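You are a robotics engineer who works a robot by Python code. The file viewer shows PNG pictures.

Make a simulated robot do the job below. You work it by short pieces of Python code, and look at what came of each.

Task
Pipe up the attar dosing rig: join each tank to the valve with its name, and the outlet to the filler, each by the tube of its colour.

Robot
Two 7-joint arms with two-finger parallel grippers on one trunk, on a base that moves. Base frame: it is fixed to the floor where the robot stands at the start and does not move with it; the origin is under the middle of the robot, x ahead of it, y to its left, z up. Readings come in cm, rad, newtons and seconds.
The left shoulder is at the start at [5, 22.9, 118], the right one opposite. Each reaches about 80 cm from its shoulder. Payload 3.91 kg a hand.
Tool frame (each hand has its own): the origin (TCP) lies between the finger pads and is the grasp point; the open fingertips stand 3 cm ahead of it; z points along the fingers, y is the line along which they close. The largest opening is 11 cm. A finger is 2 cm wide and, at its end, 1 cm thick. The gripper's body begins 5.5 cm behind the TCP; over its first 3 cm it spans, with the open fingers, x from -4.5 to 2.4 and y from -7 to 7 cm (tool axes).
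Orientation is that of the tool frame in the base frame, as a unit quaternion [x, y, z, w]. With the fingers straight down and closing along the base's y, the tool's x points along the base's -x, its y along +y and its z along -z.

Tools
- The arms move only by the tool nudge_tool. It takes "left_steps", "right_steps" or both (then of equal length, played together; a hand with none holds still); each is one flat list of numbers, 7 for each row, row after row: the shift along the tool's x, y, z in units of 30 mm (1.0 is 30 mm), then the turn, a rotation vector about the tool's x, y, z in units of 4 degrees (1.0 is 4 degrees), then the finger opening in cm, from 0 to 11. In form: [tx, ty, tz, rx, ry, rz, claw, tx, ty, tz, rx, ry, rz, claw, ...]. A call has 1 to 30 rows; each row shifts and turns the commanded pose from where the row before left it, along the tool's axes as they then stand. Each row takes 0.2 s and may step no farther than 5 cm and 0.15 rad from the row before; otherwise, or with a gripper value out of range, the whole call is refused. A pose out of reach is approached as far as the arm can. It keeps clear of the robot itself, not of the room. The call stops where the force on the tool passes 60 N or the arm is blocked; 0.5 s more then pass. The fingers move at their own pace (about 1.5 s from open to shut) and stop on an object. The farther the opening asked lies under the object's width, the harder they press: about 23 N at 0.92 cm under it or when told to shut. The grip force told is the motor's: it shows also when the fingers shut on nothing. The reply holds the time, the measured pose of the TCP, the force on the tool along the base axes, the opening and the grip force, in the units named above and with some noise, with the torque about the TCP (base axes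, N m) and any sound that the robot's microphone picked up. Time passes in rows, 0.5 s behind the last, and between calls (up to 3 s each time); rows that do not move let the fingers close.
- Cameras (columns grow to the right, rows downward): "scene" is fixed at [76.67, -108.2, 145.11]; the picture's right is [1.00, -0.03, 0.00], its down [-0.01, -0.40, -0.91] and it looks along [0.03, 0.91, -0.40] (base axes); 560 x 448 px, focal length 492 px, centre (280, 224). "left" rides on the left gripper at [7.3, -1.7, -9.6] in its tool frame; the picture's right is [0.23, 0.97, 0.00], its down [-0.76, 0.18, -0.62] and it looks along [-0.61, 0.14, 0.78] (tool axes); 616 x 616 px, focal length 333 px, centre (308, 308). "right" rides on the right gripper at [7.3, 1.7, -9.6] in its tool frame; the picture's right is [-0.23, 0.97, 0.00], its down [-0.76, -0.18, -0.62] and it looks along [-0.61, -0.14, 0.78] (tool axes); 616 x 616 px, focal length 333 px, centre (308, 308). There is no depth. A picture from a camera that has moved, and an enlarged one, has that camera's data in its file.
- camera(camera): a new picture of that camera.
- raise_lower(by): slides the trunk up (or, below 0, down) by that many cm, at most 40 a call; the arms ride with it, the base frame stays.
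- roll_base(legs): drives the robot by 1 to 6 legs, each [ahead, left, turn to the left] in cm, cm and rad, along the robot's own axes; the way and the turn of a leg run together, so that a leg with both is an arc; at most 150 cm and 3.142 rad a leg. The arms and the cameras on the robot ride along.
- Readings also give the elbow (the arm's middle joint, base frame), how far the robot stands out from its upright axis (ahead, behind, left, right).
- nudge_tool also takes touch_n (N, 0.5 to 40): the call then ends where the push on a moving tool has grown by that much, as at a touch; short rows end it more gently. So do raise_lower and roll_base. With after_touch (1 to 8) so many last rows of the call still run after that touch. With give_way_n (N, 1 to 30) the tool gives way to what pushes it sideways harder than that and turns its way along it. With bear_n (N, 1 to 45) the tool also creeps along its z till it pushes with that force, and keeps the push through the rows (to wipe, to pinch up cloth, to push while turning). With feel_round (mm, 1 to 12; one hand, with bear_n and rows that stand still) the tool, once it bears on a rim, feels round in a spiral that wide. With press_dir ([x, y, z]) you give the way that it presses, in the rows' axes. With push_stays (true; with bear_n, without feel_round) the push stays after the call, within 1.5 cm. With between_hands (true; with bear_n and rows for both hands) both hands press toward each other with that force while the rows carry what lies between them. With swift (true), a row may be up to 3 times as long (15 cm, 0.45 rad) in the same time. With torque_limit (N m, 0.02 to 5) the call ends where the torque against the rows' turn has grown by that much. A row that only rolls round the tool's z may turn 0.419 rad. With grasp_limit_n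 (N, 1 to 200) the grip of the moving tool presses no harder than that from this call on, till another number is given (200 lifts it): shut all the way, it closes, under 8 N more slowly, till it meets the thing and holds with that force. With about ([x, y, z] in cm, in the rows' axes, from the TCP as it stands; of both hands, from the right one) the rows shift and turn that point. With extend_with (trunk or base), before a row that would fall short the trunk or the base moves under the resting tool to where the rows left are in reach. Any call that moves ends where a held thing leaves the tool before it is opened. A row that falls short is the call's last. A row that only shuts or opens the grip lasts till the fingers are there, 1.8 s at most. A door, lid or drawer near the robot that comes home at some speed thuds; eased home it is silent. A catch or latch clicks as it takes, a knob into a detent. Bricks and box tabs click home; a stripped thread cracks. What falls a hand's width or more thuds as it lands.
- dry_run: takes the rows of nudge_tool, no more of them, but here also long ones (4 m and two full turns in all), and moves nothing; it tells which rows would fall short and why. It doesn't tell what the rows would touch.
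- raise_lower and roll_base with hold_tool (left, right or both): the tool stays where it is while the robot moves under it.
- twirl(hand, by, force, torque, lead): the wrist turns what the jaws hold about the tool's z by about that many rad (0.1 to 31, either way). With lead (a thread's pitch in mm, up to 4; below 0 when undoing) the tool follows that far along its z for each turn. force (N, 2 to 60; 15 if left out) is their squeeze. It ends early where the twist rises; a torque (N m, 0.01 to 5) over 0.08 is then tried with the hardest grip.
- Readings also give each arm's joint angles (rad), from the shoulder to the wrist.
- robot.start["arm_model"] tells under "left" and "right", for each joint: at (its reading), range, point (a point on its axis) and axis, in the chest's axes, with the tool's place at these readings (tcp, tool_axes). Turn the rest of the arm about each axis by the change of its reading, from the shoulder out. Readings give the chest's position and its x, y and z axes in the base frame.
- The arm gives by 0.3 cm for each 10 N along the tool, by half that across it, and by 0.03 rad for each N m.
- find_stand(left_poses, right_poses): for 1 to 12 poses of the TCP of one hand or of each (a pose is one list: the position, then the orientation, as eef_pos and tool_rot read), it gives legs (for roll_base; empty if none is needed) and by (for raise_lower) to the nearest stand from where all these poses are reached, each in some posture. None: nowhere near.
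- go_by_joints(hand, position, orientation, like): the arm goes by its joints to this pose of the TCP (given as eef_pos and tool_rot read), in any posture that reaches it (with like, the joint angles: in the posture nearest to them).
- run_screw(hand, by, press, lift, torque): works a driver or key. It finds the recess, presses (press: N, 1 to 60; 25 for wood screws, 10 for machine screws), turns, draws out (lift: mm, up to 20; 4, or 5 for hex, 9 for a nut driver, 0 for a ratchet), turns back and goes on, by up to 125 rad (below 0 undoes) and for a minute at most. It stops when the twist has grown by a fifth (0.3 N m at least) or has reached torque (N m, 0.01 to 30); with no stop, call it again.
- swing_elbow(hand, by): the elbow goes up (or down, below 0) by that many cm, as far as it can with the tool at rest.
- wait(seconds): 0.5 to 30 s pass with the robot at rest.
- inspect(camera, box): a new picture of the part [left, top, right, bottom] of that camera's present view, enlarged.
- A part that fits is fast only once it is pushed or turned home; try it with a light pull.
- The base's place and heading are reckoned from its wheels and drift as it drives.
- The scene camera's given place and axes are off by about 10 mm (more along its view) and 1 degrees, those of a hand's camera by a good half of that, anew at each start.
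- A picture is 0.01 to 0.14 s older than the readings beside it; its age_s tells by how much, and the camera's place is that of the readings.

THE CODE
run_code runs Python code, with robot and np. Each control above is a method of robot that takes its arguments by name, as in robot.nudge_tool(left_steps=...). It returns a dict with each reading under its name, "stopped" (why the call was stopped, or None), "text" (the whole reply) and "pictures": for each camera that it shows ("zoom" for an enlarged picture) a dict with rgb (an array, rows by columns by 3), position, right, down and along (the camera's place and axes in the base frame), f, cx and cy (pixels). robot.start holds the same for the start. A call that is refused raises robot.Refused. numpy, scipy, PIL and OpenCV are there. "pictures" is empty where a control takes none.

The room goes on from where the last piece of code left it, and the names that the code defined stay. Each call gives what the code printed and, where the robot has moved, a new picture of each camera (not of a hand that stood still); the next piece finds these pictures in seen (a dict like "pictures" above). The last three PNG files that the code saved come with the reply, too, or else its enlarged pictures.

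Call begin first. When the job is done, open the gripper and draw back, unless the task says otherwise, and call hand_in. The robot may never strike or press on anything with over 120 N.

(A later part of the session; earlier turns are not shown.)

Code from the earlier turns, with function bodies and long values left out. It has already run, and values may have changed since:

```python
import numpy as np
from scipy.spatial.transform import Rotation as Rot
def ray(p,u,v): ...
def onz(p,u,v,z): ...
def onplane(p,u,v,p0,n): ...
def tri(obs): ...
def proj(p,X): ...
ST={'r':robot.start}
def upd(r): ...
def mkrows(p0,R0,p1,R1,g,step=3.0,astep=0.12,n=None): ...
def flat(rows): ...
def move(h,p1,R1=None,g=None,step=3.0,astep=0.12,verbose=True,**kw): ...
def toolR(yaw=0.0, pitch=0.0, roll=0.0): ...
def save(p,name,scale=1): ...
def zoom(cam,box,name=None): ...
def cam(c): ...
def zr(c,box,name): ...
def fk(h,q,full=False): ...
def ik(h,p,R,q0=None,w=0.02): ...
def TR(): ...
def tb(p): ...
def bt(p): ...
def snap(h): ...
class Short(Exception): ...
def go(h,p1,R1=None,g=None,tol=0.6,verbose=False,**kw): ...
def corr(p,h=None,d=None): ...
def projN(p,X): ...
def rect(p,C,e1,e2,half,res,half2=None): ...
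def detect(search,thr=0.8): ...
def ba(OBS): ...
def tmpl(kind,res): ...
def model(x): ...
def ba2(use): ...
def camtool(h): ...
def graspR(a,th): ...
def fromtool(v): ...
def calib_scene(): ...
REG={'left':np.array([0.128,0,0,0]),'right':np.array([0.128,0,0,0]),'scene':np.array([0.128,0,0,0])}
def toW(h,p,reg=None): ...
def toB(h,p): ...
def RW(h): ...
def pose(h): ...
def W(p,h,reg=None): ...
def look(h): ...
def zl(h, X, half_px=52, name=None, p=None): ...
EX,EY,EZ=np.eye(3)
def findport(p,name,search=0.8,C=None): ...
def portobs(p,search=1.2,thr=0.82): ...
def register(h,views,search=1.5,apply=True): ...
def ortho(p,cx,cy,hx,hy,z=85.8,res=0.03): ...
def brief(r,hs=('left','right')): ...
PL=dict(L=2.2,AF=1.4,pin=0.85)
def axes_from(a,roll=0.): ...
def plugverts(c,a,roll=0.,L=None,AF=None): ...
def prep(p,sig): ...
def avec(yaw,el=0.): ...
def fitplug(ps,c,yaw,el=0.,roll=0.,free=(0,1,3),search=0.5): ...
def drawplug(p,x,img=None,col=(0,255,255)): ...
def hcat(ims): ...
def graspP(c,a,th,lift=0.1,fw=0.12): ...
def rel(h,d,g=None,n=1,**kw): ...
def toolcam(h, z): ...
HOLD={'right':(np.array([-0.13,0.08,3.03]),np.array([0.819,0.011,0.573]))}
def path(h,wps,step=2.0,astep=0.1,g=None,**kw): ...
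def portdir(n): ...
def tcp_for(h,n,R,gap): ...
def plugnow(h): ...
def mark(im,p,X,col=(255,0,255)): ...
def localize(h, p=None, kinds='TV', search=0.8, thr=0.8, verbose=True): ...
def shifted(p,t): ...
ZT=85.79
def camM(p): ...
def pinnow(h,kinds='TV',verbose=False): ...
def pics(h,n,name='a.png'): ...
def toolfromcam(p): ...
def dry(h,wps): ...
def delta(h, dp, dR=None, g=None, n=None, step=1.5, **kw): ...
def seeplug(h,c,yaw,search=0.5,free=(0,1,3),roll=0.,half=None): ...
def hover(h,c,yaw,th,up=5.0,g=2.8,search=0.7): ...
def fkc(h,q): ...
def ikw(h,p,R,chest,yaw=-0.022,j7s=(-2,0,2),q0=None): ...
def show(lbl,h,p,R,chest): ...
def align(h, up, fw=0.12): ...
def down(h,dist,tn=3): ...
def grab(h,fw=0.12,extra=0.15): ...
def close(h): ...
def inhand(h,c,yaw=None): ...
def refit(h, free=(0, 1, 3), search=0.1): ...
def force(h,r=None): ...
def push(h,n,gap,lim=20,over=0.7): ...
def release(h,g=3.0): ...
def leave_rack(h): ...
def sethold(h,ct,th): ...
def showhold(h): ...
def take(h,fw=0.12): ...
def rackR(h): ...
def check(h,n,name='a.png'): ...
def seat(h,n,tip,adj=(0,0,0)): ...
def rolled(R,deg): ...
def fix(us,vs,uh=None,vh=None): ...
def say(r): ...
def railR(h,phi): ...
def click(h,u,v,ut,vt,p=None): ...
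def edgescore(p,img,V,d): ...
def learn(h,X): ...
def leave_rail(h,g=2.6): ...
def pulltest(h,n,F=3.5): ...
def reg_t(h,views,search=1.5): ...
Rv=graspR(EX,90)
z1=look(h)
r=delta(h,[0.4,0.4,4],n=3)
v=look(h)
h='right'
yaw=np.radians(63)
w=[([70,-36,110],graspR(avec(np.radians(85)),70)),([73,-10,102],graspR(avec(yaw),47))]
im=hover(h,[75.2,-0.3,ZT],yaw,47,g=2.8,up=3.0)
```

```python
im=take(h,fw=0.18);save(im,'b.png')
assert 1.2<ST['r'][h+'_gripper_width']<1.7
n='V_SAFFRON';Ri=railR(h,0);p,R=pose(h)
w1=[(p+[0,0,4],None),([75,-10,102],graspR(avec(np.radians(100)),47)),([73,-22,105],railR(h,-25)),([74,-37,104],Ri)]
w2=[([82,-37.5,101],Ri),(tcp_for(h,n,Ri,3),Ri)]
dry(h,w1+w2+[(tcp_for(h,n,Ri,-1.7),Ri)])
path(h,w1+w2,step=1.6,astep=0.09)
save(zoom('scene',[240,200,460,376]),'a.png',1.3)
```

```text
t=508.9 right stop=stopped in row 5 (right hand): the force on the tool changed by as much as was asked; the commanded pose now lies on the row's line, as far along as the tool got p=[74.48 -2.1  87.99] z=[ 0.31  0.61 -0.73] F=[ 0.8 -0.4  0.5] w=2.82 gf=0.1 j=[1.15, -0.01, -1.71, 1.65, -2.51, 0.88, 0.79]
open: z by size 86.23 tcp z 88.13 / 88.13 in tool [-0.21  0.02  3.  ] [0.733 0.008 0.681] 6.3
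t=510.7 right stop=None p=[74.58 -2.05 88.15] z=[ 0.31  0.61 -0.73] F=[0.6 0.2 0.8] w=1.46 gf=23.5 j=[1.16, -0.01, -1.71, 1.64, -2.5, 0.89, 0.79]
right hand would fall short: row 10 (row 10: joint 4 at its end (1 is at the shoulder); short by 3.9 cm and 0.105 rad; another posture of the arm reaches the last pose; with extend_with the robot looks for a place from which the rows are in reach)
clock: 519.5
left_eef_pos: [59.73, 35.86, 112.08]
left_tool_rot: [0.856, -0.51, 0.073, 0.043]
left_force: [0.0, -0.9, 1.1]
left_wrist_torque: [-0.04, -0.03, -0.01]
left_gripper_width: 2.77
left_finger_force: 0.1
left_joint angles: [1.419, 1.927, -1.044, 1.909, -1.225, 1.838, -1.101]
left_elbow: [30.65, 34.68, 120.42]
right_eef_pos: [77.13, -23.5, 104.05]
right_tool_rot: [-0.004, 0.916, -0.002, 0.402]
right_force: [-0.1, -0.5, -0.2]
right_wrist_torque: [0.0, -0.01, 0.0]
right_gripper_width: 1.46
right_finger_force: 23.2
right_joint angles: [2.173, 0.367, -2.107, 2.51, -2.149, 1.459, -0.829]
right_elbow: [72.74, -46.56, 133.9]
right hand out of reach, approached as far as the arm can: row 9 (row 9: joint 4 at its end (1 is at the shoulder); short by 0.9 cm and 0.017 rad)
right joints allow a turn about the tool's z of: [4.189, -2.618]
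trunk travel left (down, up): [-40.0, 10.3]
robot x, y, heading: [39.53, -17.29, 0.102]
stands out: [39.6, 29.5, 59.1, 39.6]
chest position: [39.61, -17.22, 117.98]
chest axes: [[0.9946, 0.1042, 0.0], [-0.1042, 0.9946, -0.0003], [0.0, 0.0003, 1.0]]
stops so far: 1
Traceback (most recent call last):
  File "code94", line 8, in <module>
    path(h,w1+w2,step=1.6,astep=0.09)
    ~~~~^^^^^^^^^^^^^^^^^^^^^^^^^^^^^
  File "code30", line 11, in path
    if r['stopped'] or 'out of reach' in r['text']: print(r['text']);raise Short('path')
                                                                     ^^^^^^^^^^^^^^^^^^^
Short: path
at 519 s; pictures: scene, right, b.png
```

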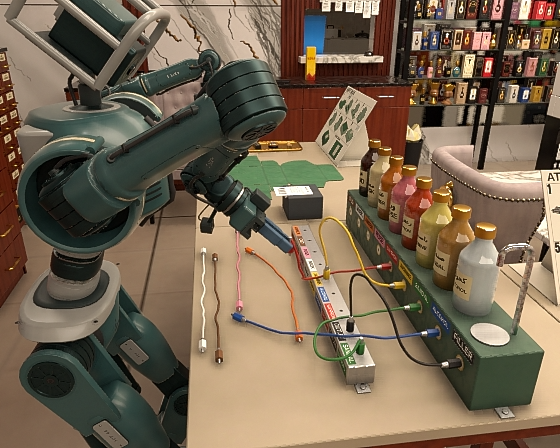

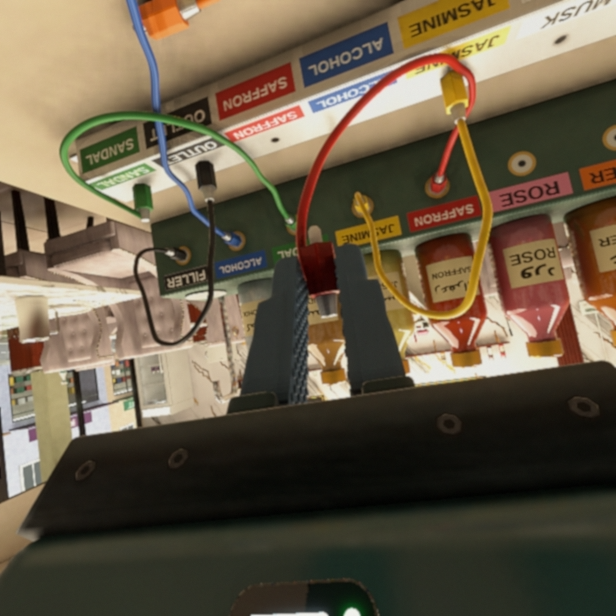

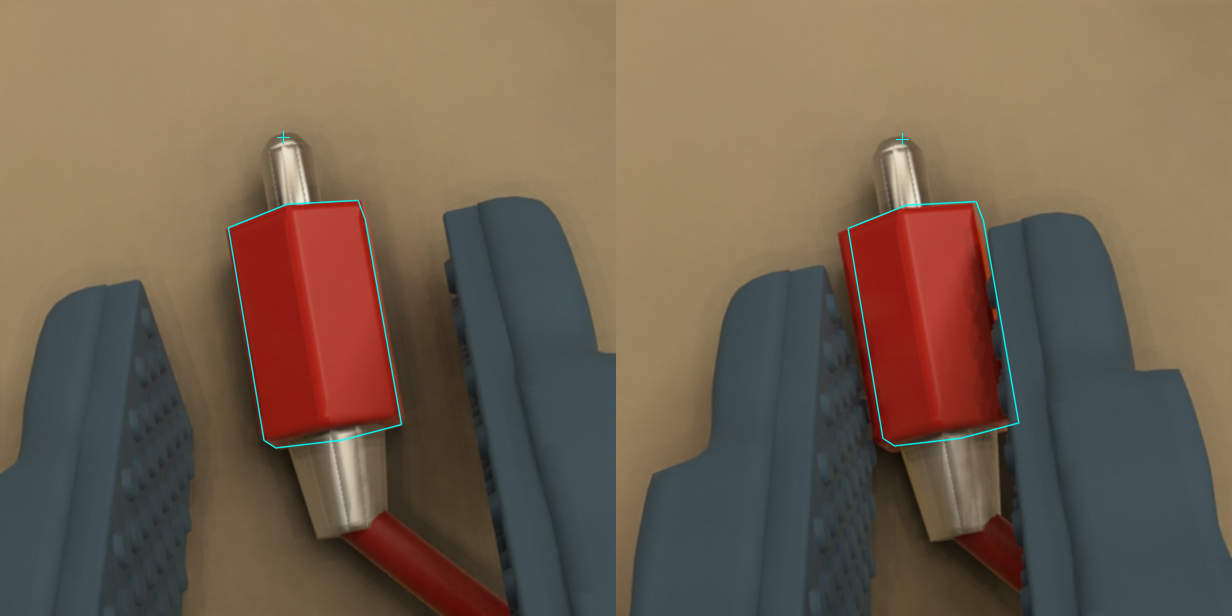

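```python
sethold(h,np.array([-0.21,0.02,3.0])+np.array([0.52,0,-0.85])*0.3,47)
path(h,[([80,-37.5,102],Ri),(tcp_for(h,n,Ri,3),Ri),(tcp_for(h,n,Ri,1.0),Ri)],step=1.4)
tip=check(h,n)
```

```text
t=522.7 right stop=None p=[ 83.51 -37.26  94.03] z=[ 0.73 -0.   -0.69] F=[0.4 0.6 0.8] w=1.46 gf=23.1 j=[1.79, 0.64, -2.24, 2.21, -2.65, 1.19, -1.19]
loc [] [0. 0. 0.] None
tip-port [0.09 0.06 0.98] [-0.006  0.004 -1.   ]
at 524 s; pictures: scene, right, a.png
```

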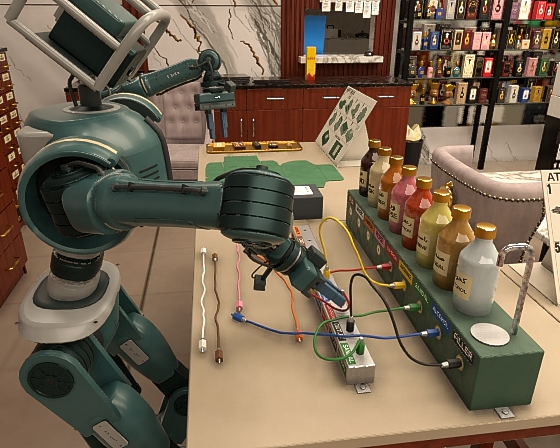

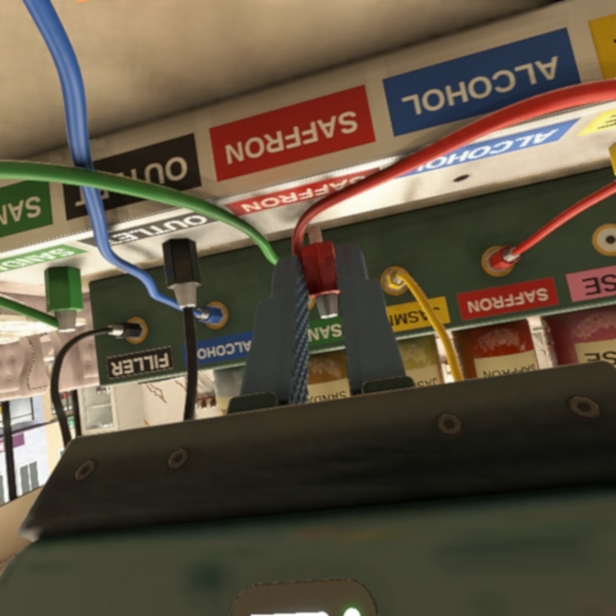

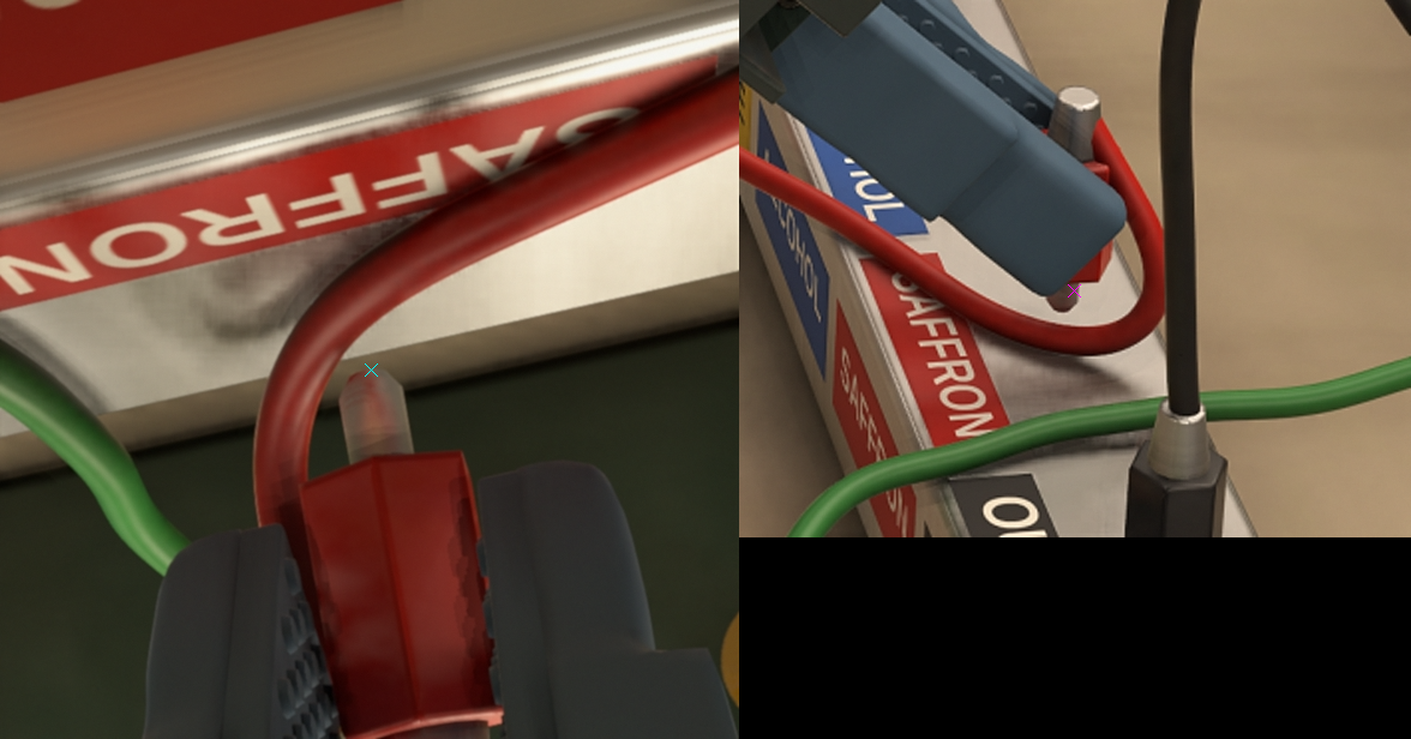

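```python
def tcp_tip(h,T,R): return np.array(T,float)-R.apply(HOLD[h][0]+HOLD[h][1]*(PL['L']/2+PL['pin']))
path(h,[(tcp_tip(h,[85,-38,96],Ri),Ri),(tcp_tip(h,[81.5,-41,97],Ri),Ri),(tcp_tip(h,[81,-45.5,95],Ri),Ri),(tcp_tip(h,[81,-45.5,91.8],Ri),Ri)],step=1.2)
z1=look(h);s1=zoom('scene',[290,250,400,338])
save(hcat([z1['rgb'],s1['rgb']]),'b.png')
```

```text
t=528.7 right stop=None p=[ 78.76 -45.56  95.55] z=[ 0.73 -0.   -0.68] F=[-0.7  0.5 -0.1] w=1.46 gf=23.1 j=[1.73, 1.11, -2.16, 2.43, -2.76, 1.17, -1.48]
at 529 s; pictures: scene, right, b.png
```

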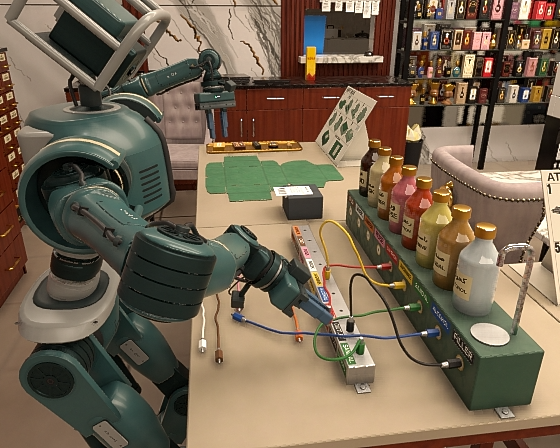

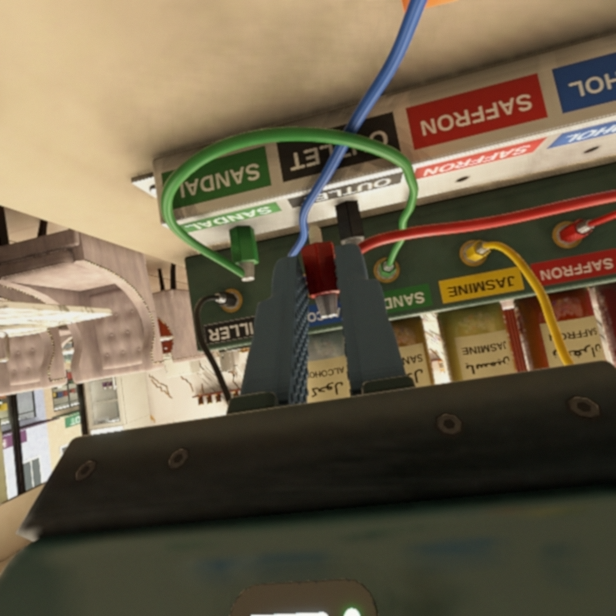

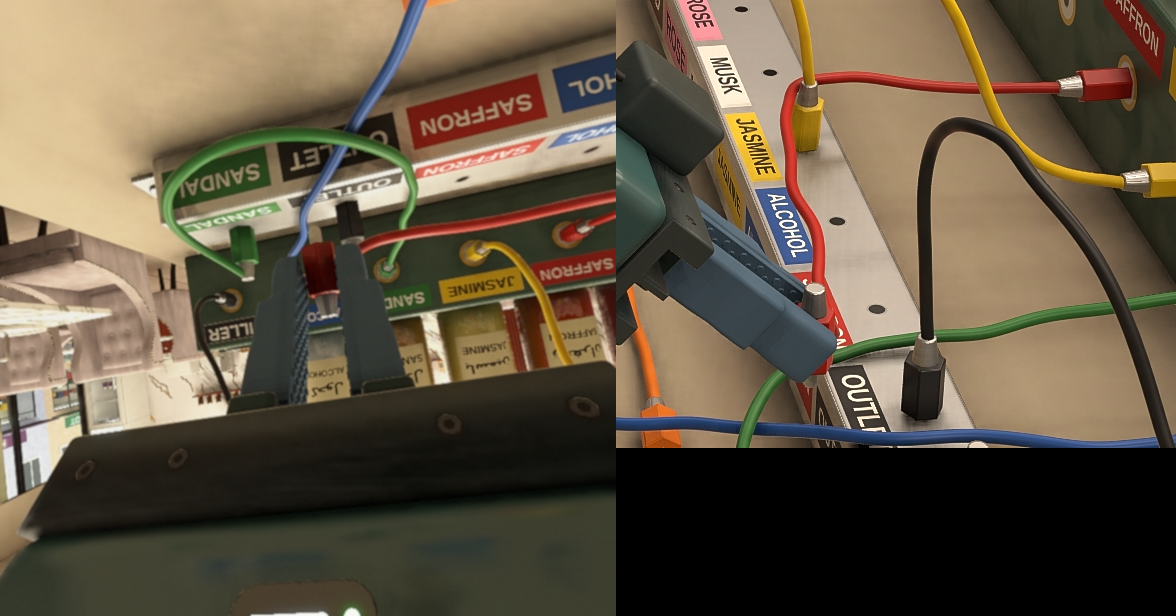

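```python
path(h,[(tcp_tip(h,[83,-41.5,91.8],Ri),Ri),(tcp_tip(h,[85.7,-39.5,91.6],Ri),Ri),(tcp_tip(h,[85.74,-38.6,90.2],Ri),Ri),(tcp_for(h,n,Ri,1.0),Ri)],step=0.8)
tip=check(h,n)
```

```text
t=532.2 right stop=None p=[ 83.47 -37.59  93.89] z=[ 0.73 -0.   -0.68] F=[ 0.4 -0.3  0.3] w=1.46 gf=23.0 j=[1.62, 0.73, -2.04, 2.21, -2.68, 1.27, -1.35]
loc ['V_ALCOHOL'] [-0.06 -0.05 -0.29] 0.03
tip-port [ 0.11 -0.1   0.72] [ 0.001  0.005 -1.   ]
at 533 s; pictures: scene, right, a.png
```

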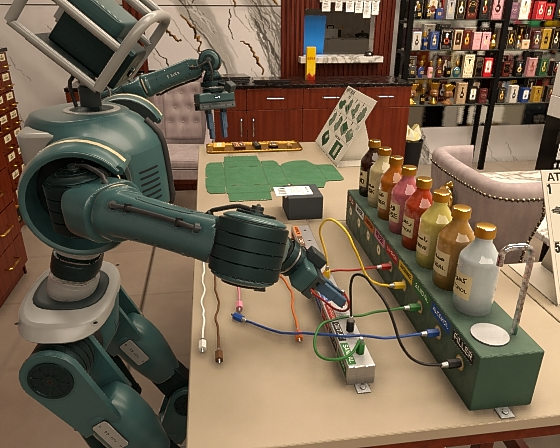

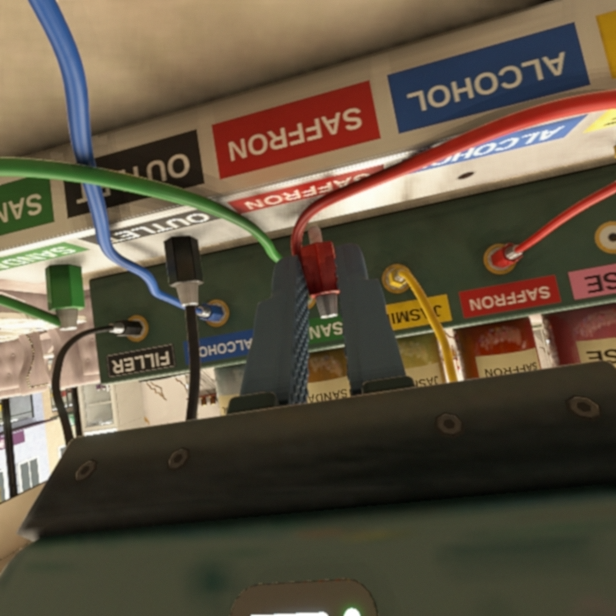

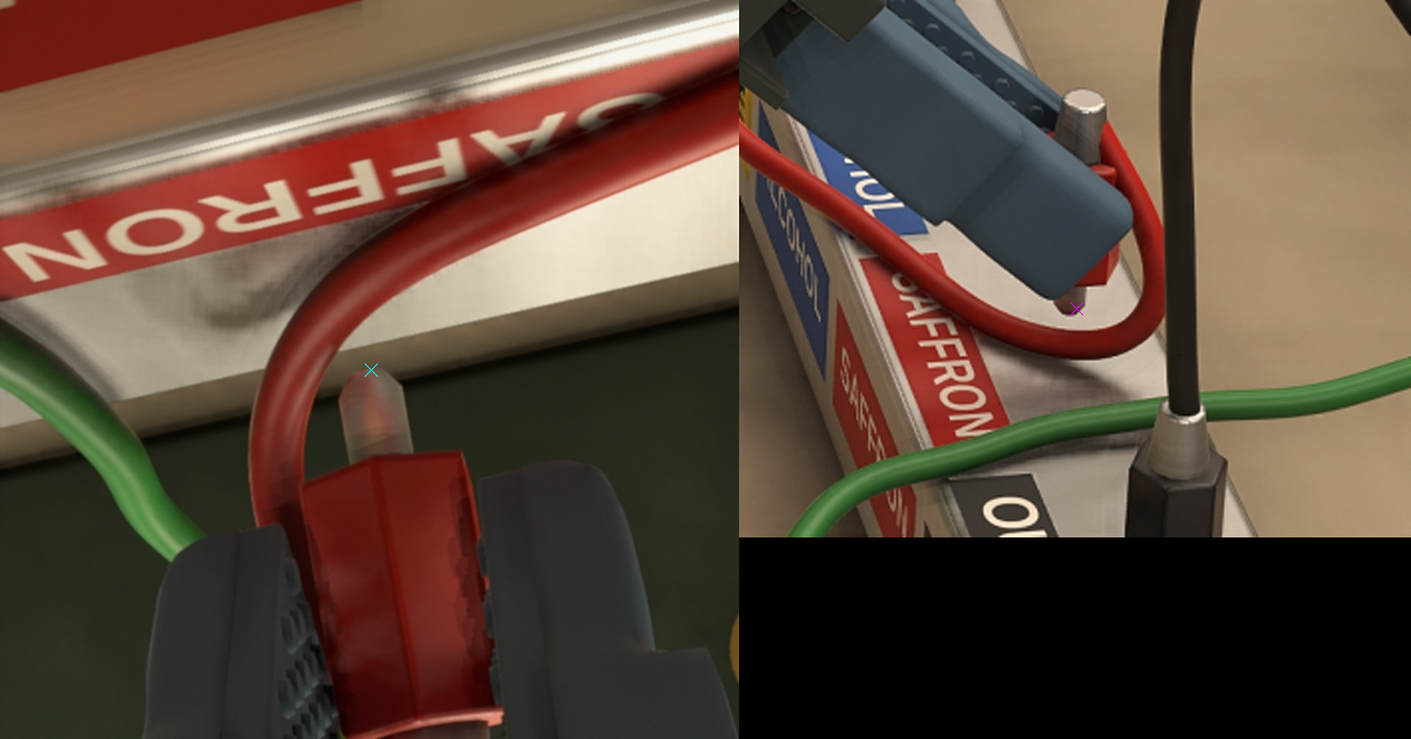

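```python
def tcp_fer(h,T,R): return np.array(T,float)-R.apply(HOLD[h][0]-HOLD[h][1]*2.1)
Rb=Rot.from_euler('y',55,degrees=True)*Ri;print(Rb.apply(EZ),Rb.apply(HOLD[h][1]))
w=[(tcp_tip(h,[85,-38,95],Ri),Ri),(tcp_fer(h,[80,-40,100],Ri),Ri),(tcp_fer(h,[76,-42,99],Rb),Rb),(tcp_fer(h,[76,-45,97],Rb),Rb)]
dry(h,w);path(h,w,step=1.2,astep=0.08)
z1=zoom(h,[220,190,460,430]);s1=zoom('scene',[260,240,380,336])
save(hcat([z1['rgb'],s1['rgb']]),'b.png')
```

```text
[-0.13915942 -0.00477371 -0.99025849] [-0.81914836  0.00300001 -0.57357386]
every row is in reach
t=538.3 right stop=None p=[ 74.47 -44.76  98.74] z=[-0.14 -0.   -0.99] F=[ 1.3  3.5 -1.6] w=1.46 gf=23.3 j=[1.82, 0.93, -1.9, 2.03, -1.38, 1.47, -2.12]
at 538 s; pictures: scene, right, b.png
```

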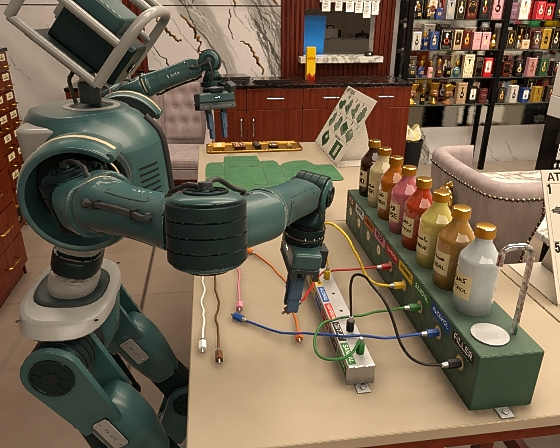

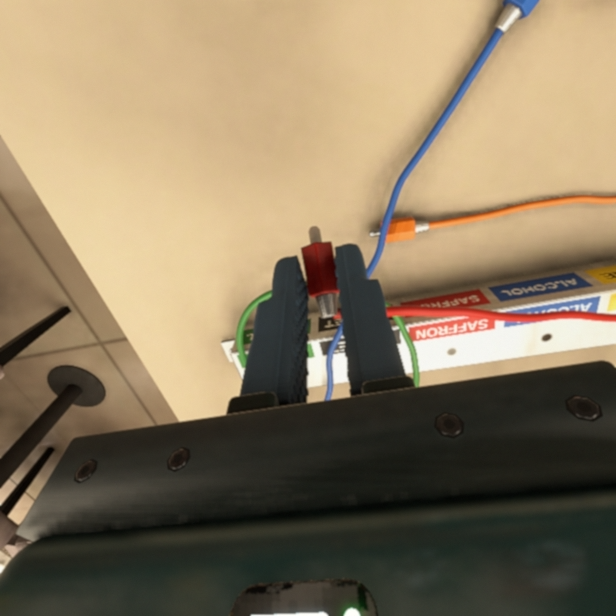

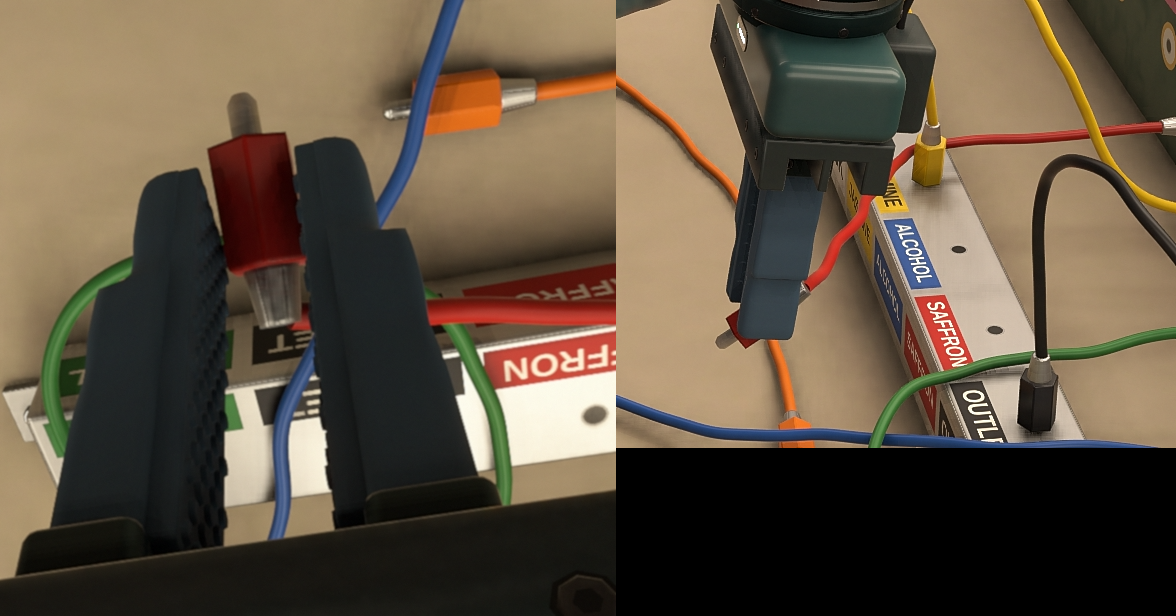

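```python
r=delta(h,[0.3,0.7,-0.3],n=1);brief(r,[h])
path(h,[(tcp_fer(h,[81.8,-45.0,95.8],Ri),Ri)],step=1.0,astep=0.07)
z0=zoom(h,[220,190,460,430])
path(h,[(tcp_tip(h,[83.3,-41.5,91.5],Ri),Ri),(tcp_tip(h,[86.2,-39.8,91.4],Ri),Ri),(tcp_tip(h,[86.0,-38.4,90.0],Ri),Ri),(tcp_for(h,n,Ri,0.9),Ri)],step=0.8)
save(z0,'b.png')
tip=check(h,n)
```

```text
t=539.0 right stop=None p=[ 74.94 -44.25  98.43] z=[-0.14 -0.01 -0.99] F=[ 0.9 -0.1 -0.5] w=1.46 gf=23.0 j=[1.81, 0.91, -1.9, 2.02, -1.38, 1.46, -2.11]
t=542.1 right stop=None p=[ 79.39 -44.95  95.57] z=[ 0.73 -0.   -0.68] F=[0.4 0.  0.4] w=1.46 gf=22.8 j=[1.61, 1.08, -2.05, 2.4, -2.77, 1.19, -1.49]
t=545.3 right stop=None p=[ 83.72 -37.42  93.77] z=[ 0.73 -0.01 -0.68] F=[ 0.1  0.1 -0.6] w=1.46 gf=22.8 j=[1.52, 0.74, -1.97, 2.19, -2.72, 1.29, -1.39]
loc ['V_SAFFRON'] [-0.08 -0.08 -0.27] 0.03
tip-port [ 0.13 -0.12  0.54] [ 0.003  0.003 -1.   ]
at 546 s; pictures: scene, right, b.png, a.png
```

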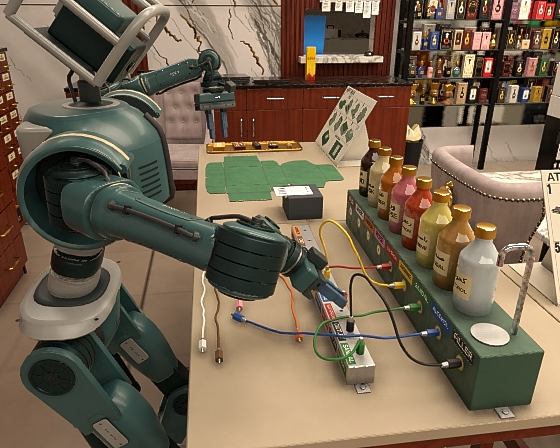

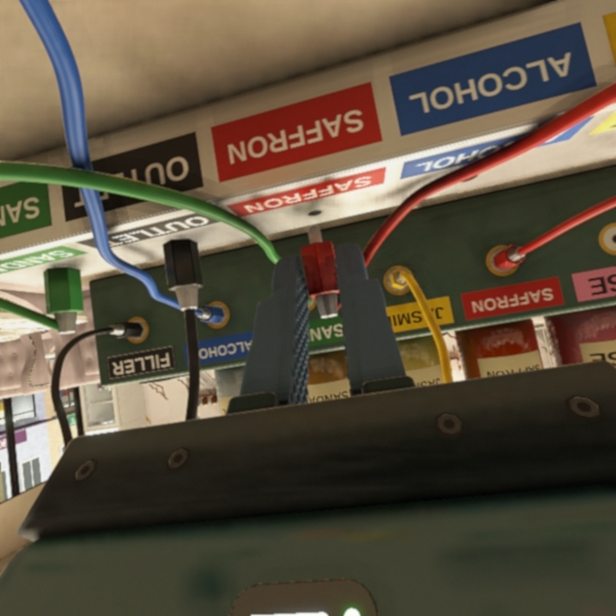

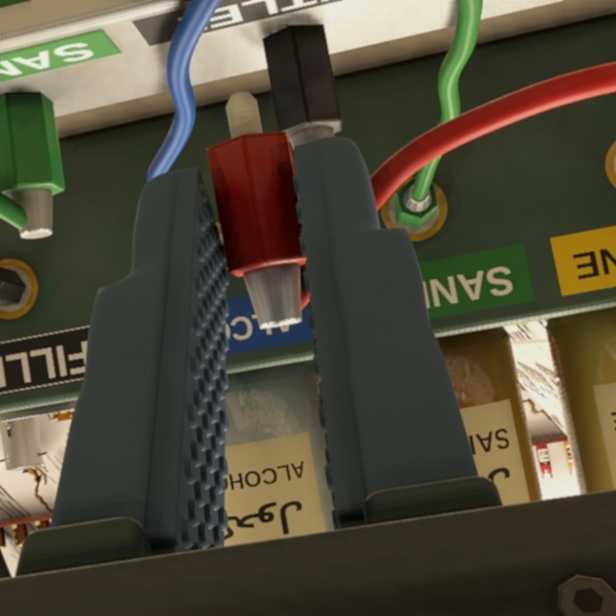

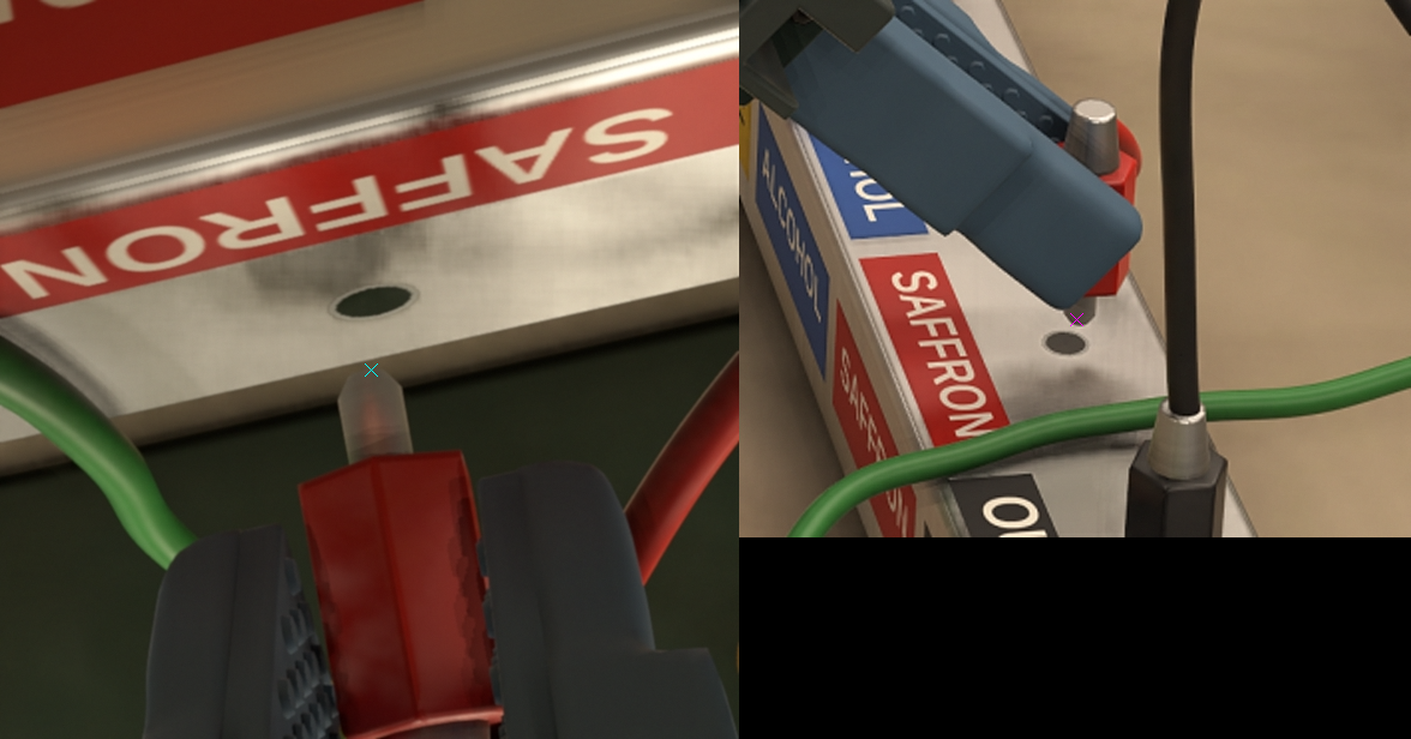

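```python
tip=fix(1079,321,371,368)
if seat(h,n,tip):
    release(h,2.4);p,R=pose(h)
    path(h,[(p+[-3,0,2],None),(p+[-5,3,13],None)],step=1.2)
    save(zoom('scene',[240,200,460,376]),'b.png',1.3)
```

```text
fixed [ 0.03 -0.01 -0.03] [0. 0.]
travel 1.62 (seat at 1.37) F=[-1.5 -0.8 11.3]
  >> heard: snap
pull 3.5 N, moved 0.13
V_SAFFRON seated
t=558.7 right stop=None p=[ 78.4  -34.38 105.24] z=[ 0.73 -0.01 -0.68] F=[-1.2  0.5  0.1] w=2.38 gf=0.1 j=[1.76, 0.69, -1.77, 2.42, -2.35, 1.56, -1.37]
at 559 s; pictures: scene, right, a.png, b.png
```

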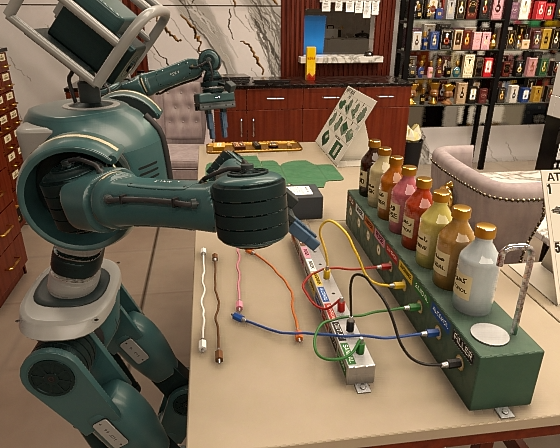

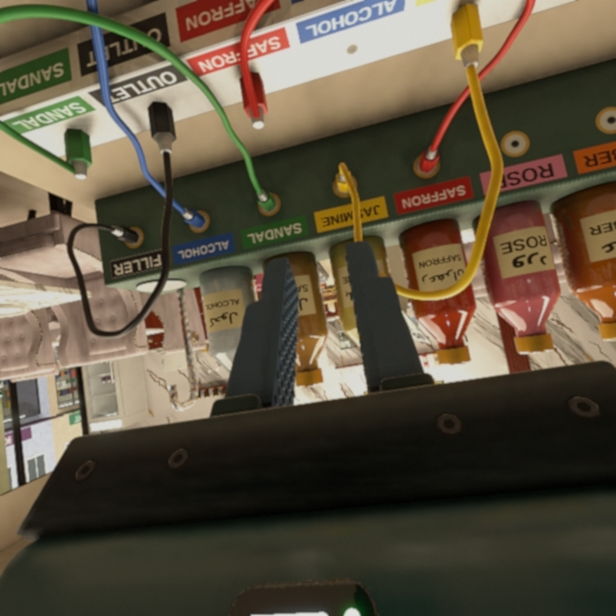

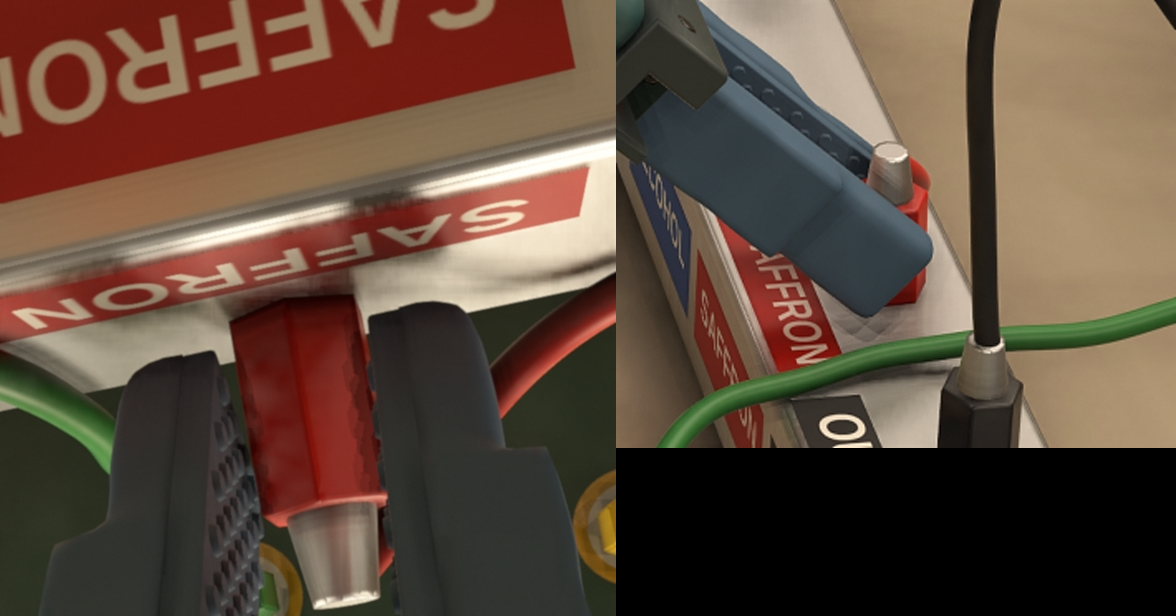

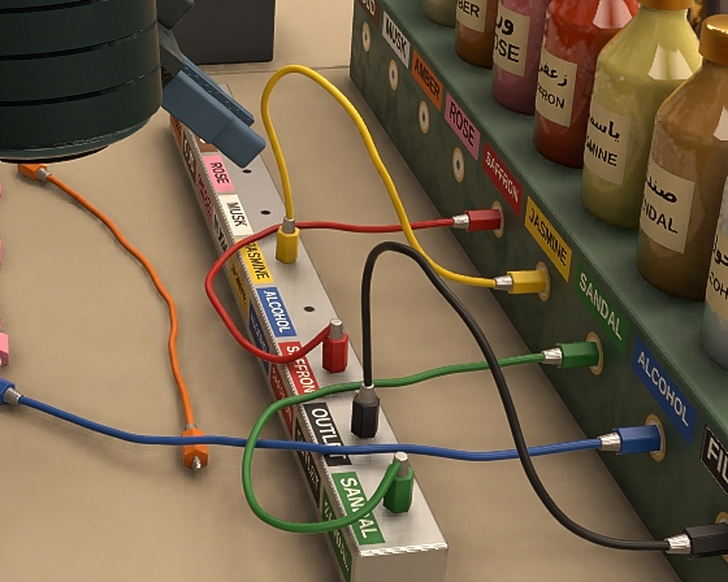

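```python
REG['right'][3]=REG['left'][3]=0.1
yaw=np.radians(137)
w=[([76,-33,107],None),([72,-35,104],graspR(avec(np.radians(160)),75)),([68,-35,99],graspR(avec(yaw),47))]
dry(h,w+[(graspP([65.2,-32.2,ZT],avec(yaw),47),None)])
path(h,w,g=2.8)
im=hover(h,[65.2,-32.2,ZT],yaw,47,g=2.8,up=3.0);save(im,'a.png');print(toW(h,ST['r']['right_elbow']))
```

```text
every row is in reach
t=563.2 right stop=None p=[ 68.04 -34.96  98.94] z=[-0.5   0.46 -0.73] F=[-0.8 -0.3  0. ] w=2.75 gf=0.2 j=[1.39, 0.92, -1.52, 2.01, -0.98, 1.37, -1.42]
t=564.7 right stop=None p=[ 66.54 -33.44  91.11] z=[-0.5   0.47 -0.73] F=[ 1.   0.5 -0.1] w=2.75 gf=0.1 j=[1.23, 0.87, -1.6, 1.98, -1.13, 1.24, -1.48]
plug [ 65.771 -32.115  85.79    2.351] 5.63
[ 61.39485659 -68.1172961  110.84      ]
at 565 s; pictures: scene, right, a.png
```

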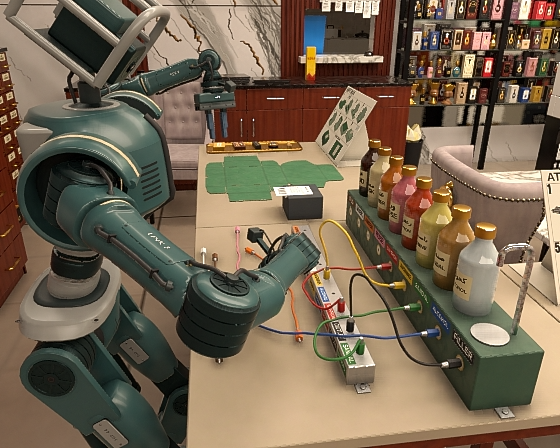

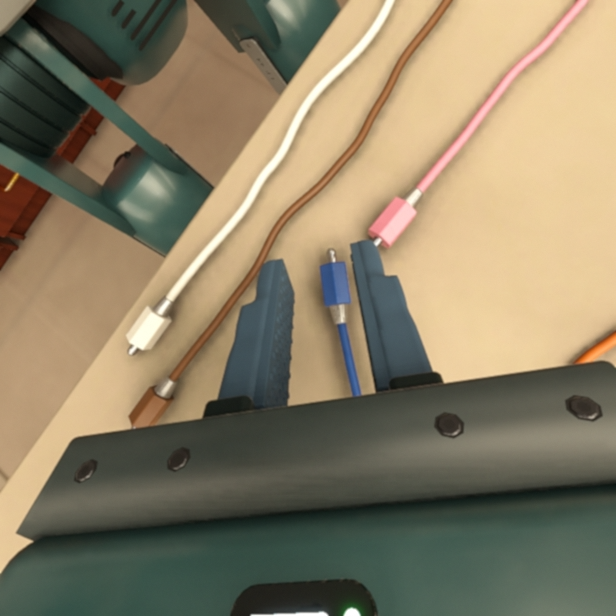

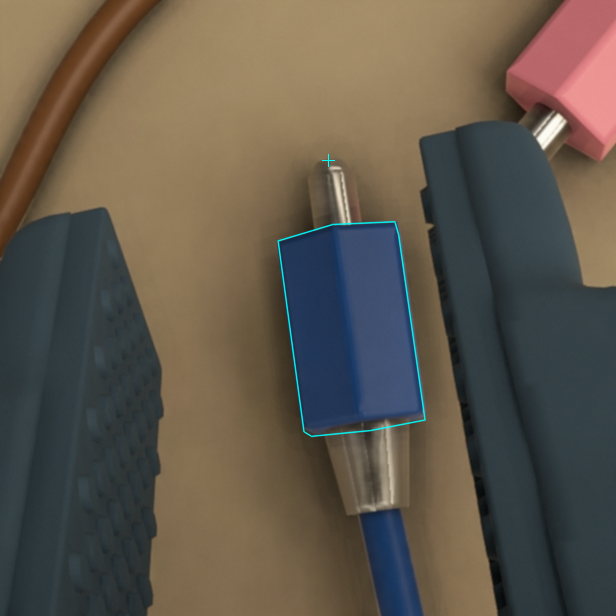

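```python
im=take(h,fw=0.18);save(im,'b.png')
assert 1.2<ST['r'][h+'_gripper_width']<1.7
n='V_ALCOHOL';Ri=railR(h,0);p,R=pose(h)
Rm=Rot.from_euler('y',45,degrees=True)*Ri
w1=[(p+[0.5,-0.5,4],None),([73,-35,98],Rm),([79,-33,99],Ri)]
w2=[(tcp_for(h,n,Ri,4),Ri),(tcp_for(h,n,Ri,1.0),Ri)]
dry(h,w1+w2+[(tcp_for(h,n,Ri,-1.7),Ri)])
path(h,w1,step=1.3,astep=0.08)
save(zoom('scene',[240,200,460,376]),'a.png',1.3)
```

```text
t=566.9 right stop=None p=[ 66.9  -33.55  87.97] z=[-0.48  0.48 -0.73] F=[-0.7  0.4 -0.2] w=2.75 gf=0.0 j=[1.18, 0.85, -1.64, 1.92, -1.18, 1.17, -1.51]
open: z by size 85.67 tcp z 87.98 / 87.88 in tool [-0.12 -0.    2.88] [0.733 0.007 0.68 ] 5.23
t=568.7 right stop=None p=[ 66.89 -33.48  87.89] z=[-0.48  0.48 -0.73] F=[0.2 0.2 0.2] w=1.47 gf=22.9 j=[1.18, 0.85, -1.64, 1.92, -1.17, 1.17, -1.51]
every row is in reach
t=574.7 right stop=None p=[ 79.03 -33.    99.08] z=[ 0.73 -0.01 -0.68] F=[-0.6  0.3  0.4] w=1.47 gf=23.5 j=[1.57, 0.63, -1.81, 2.36, -2.55, 1.57, -1.35]
at 575 s; pictures: scene, right, b.png, a.png
```

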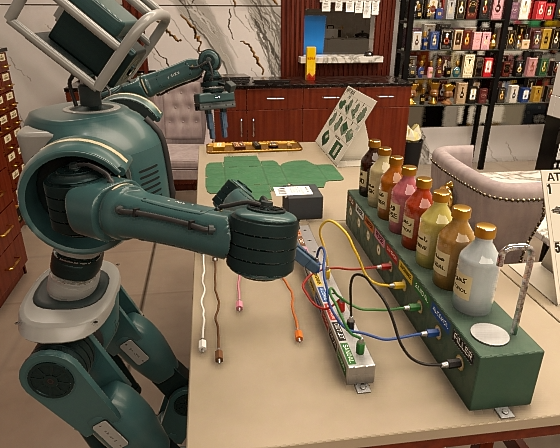

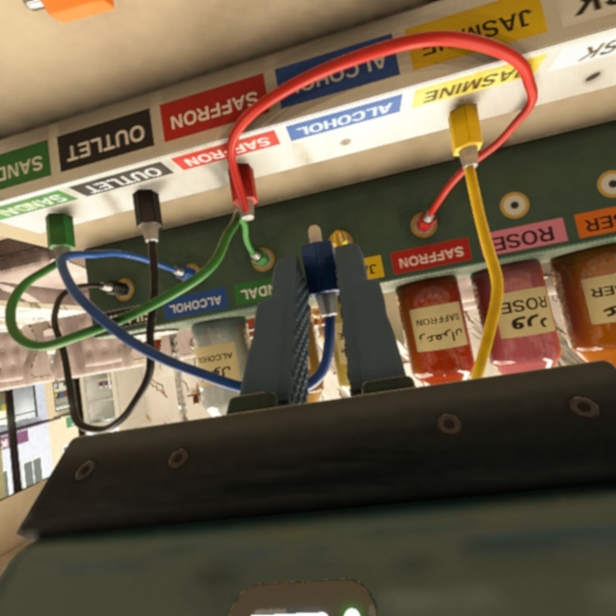

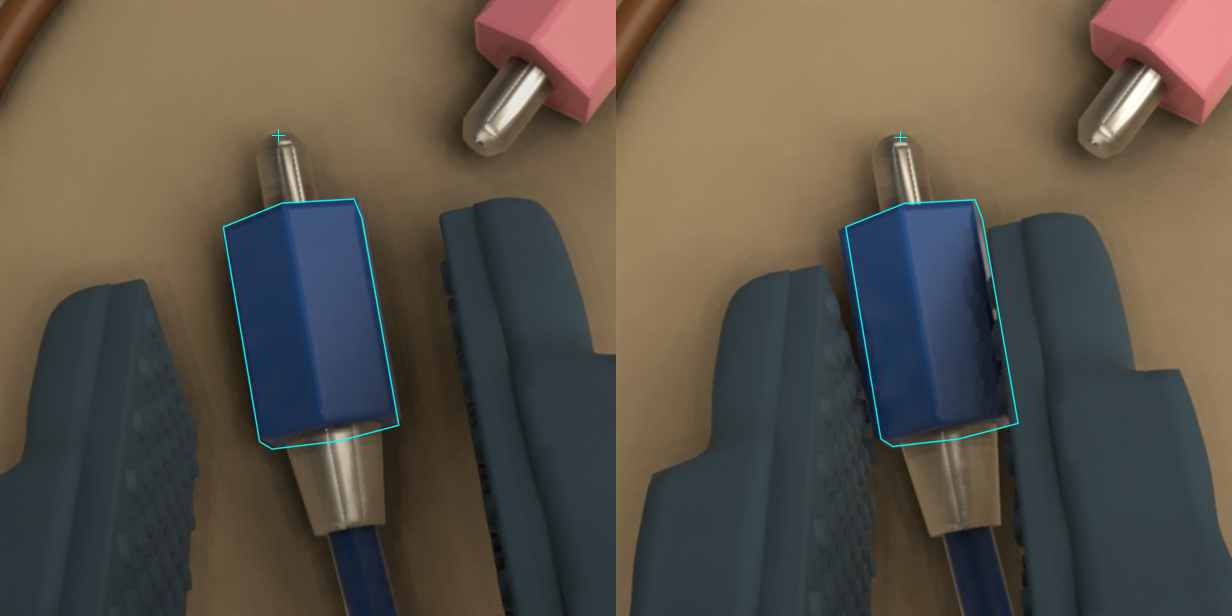

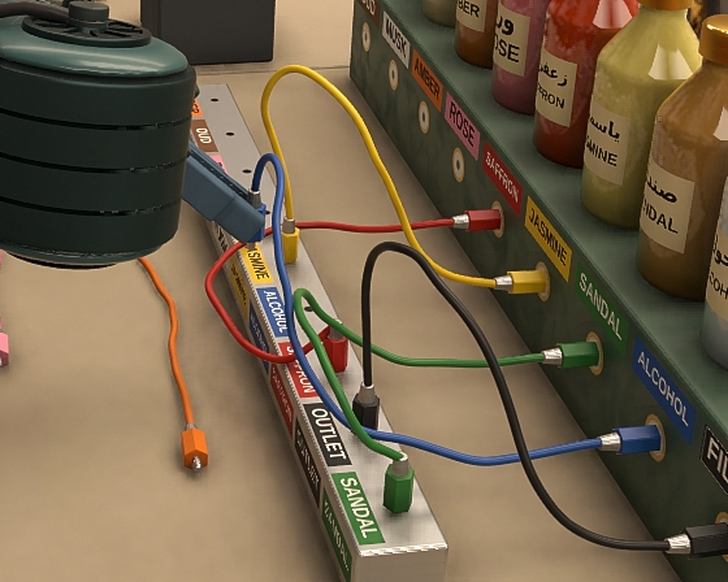

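```python
path(h,w2,step=1.2)
tip=check(h,n)
```

```text
t=576.6 right stop=None p=[ 83.27 -30.89  93.74] z=[ 0.73 -0.   -0.68] F=[-0.2  0.5 -1. ] w=1.47 gf=22.7 j=[1.48, 0.53, -1.87, 2.13, -2.65, 1.44, -1.37]
loc ['T_ROSE', 'V_ALCOHOL'] [-0.31 -0.1  -0.07] 1.87
tip-port [-0.17 -0.1   0.83] [-0.003 -0.003 -1.   ]
at 577 s; pictures: scene, right, a.png
```

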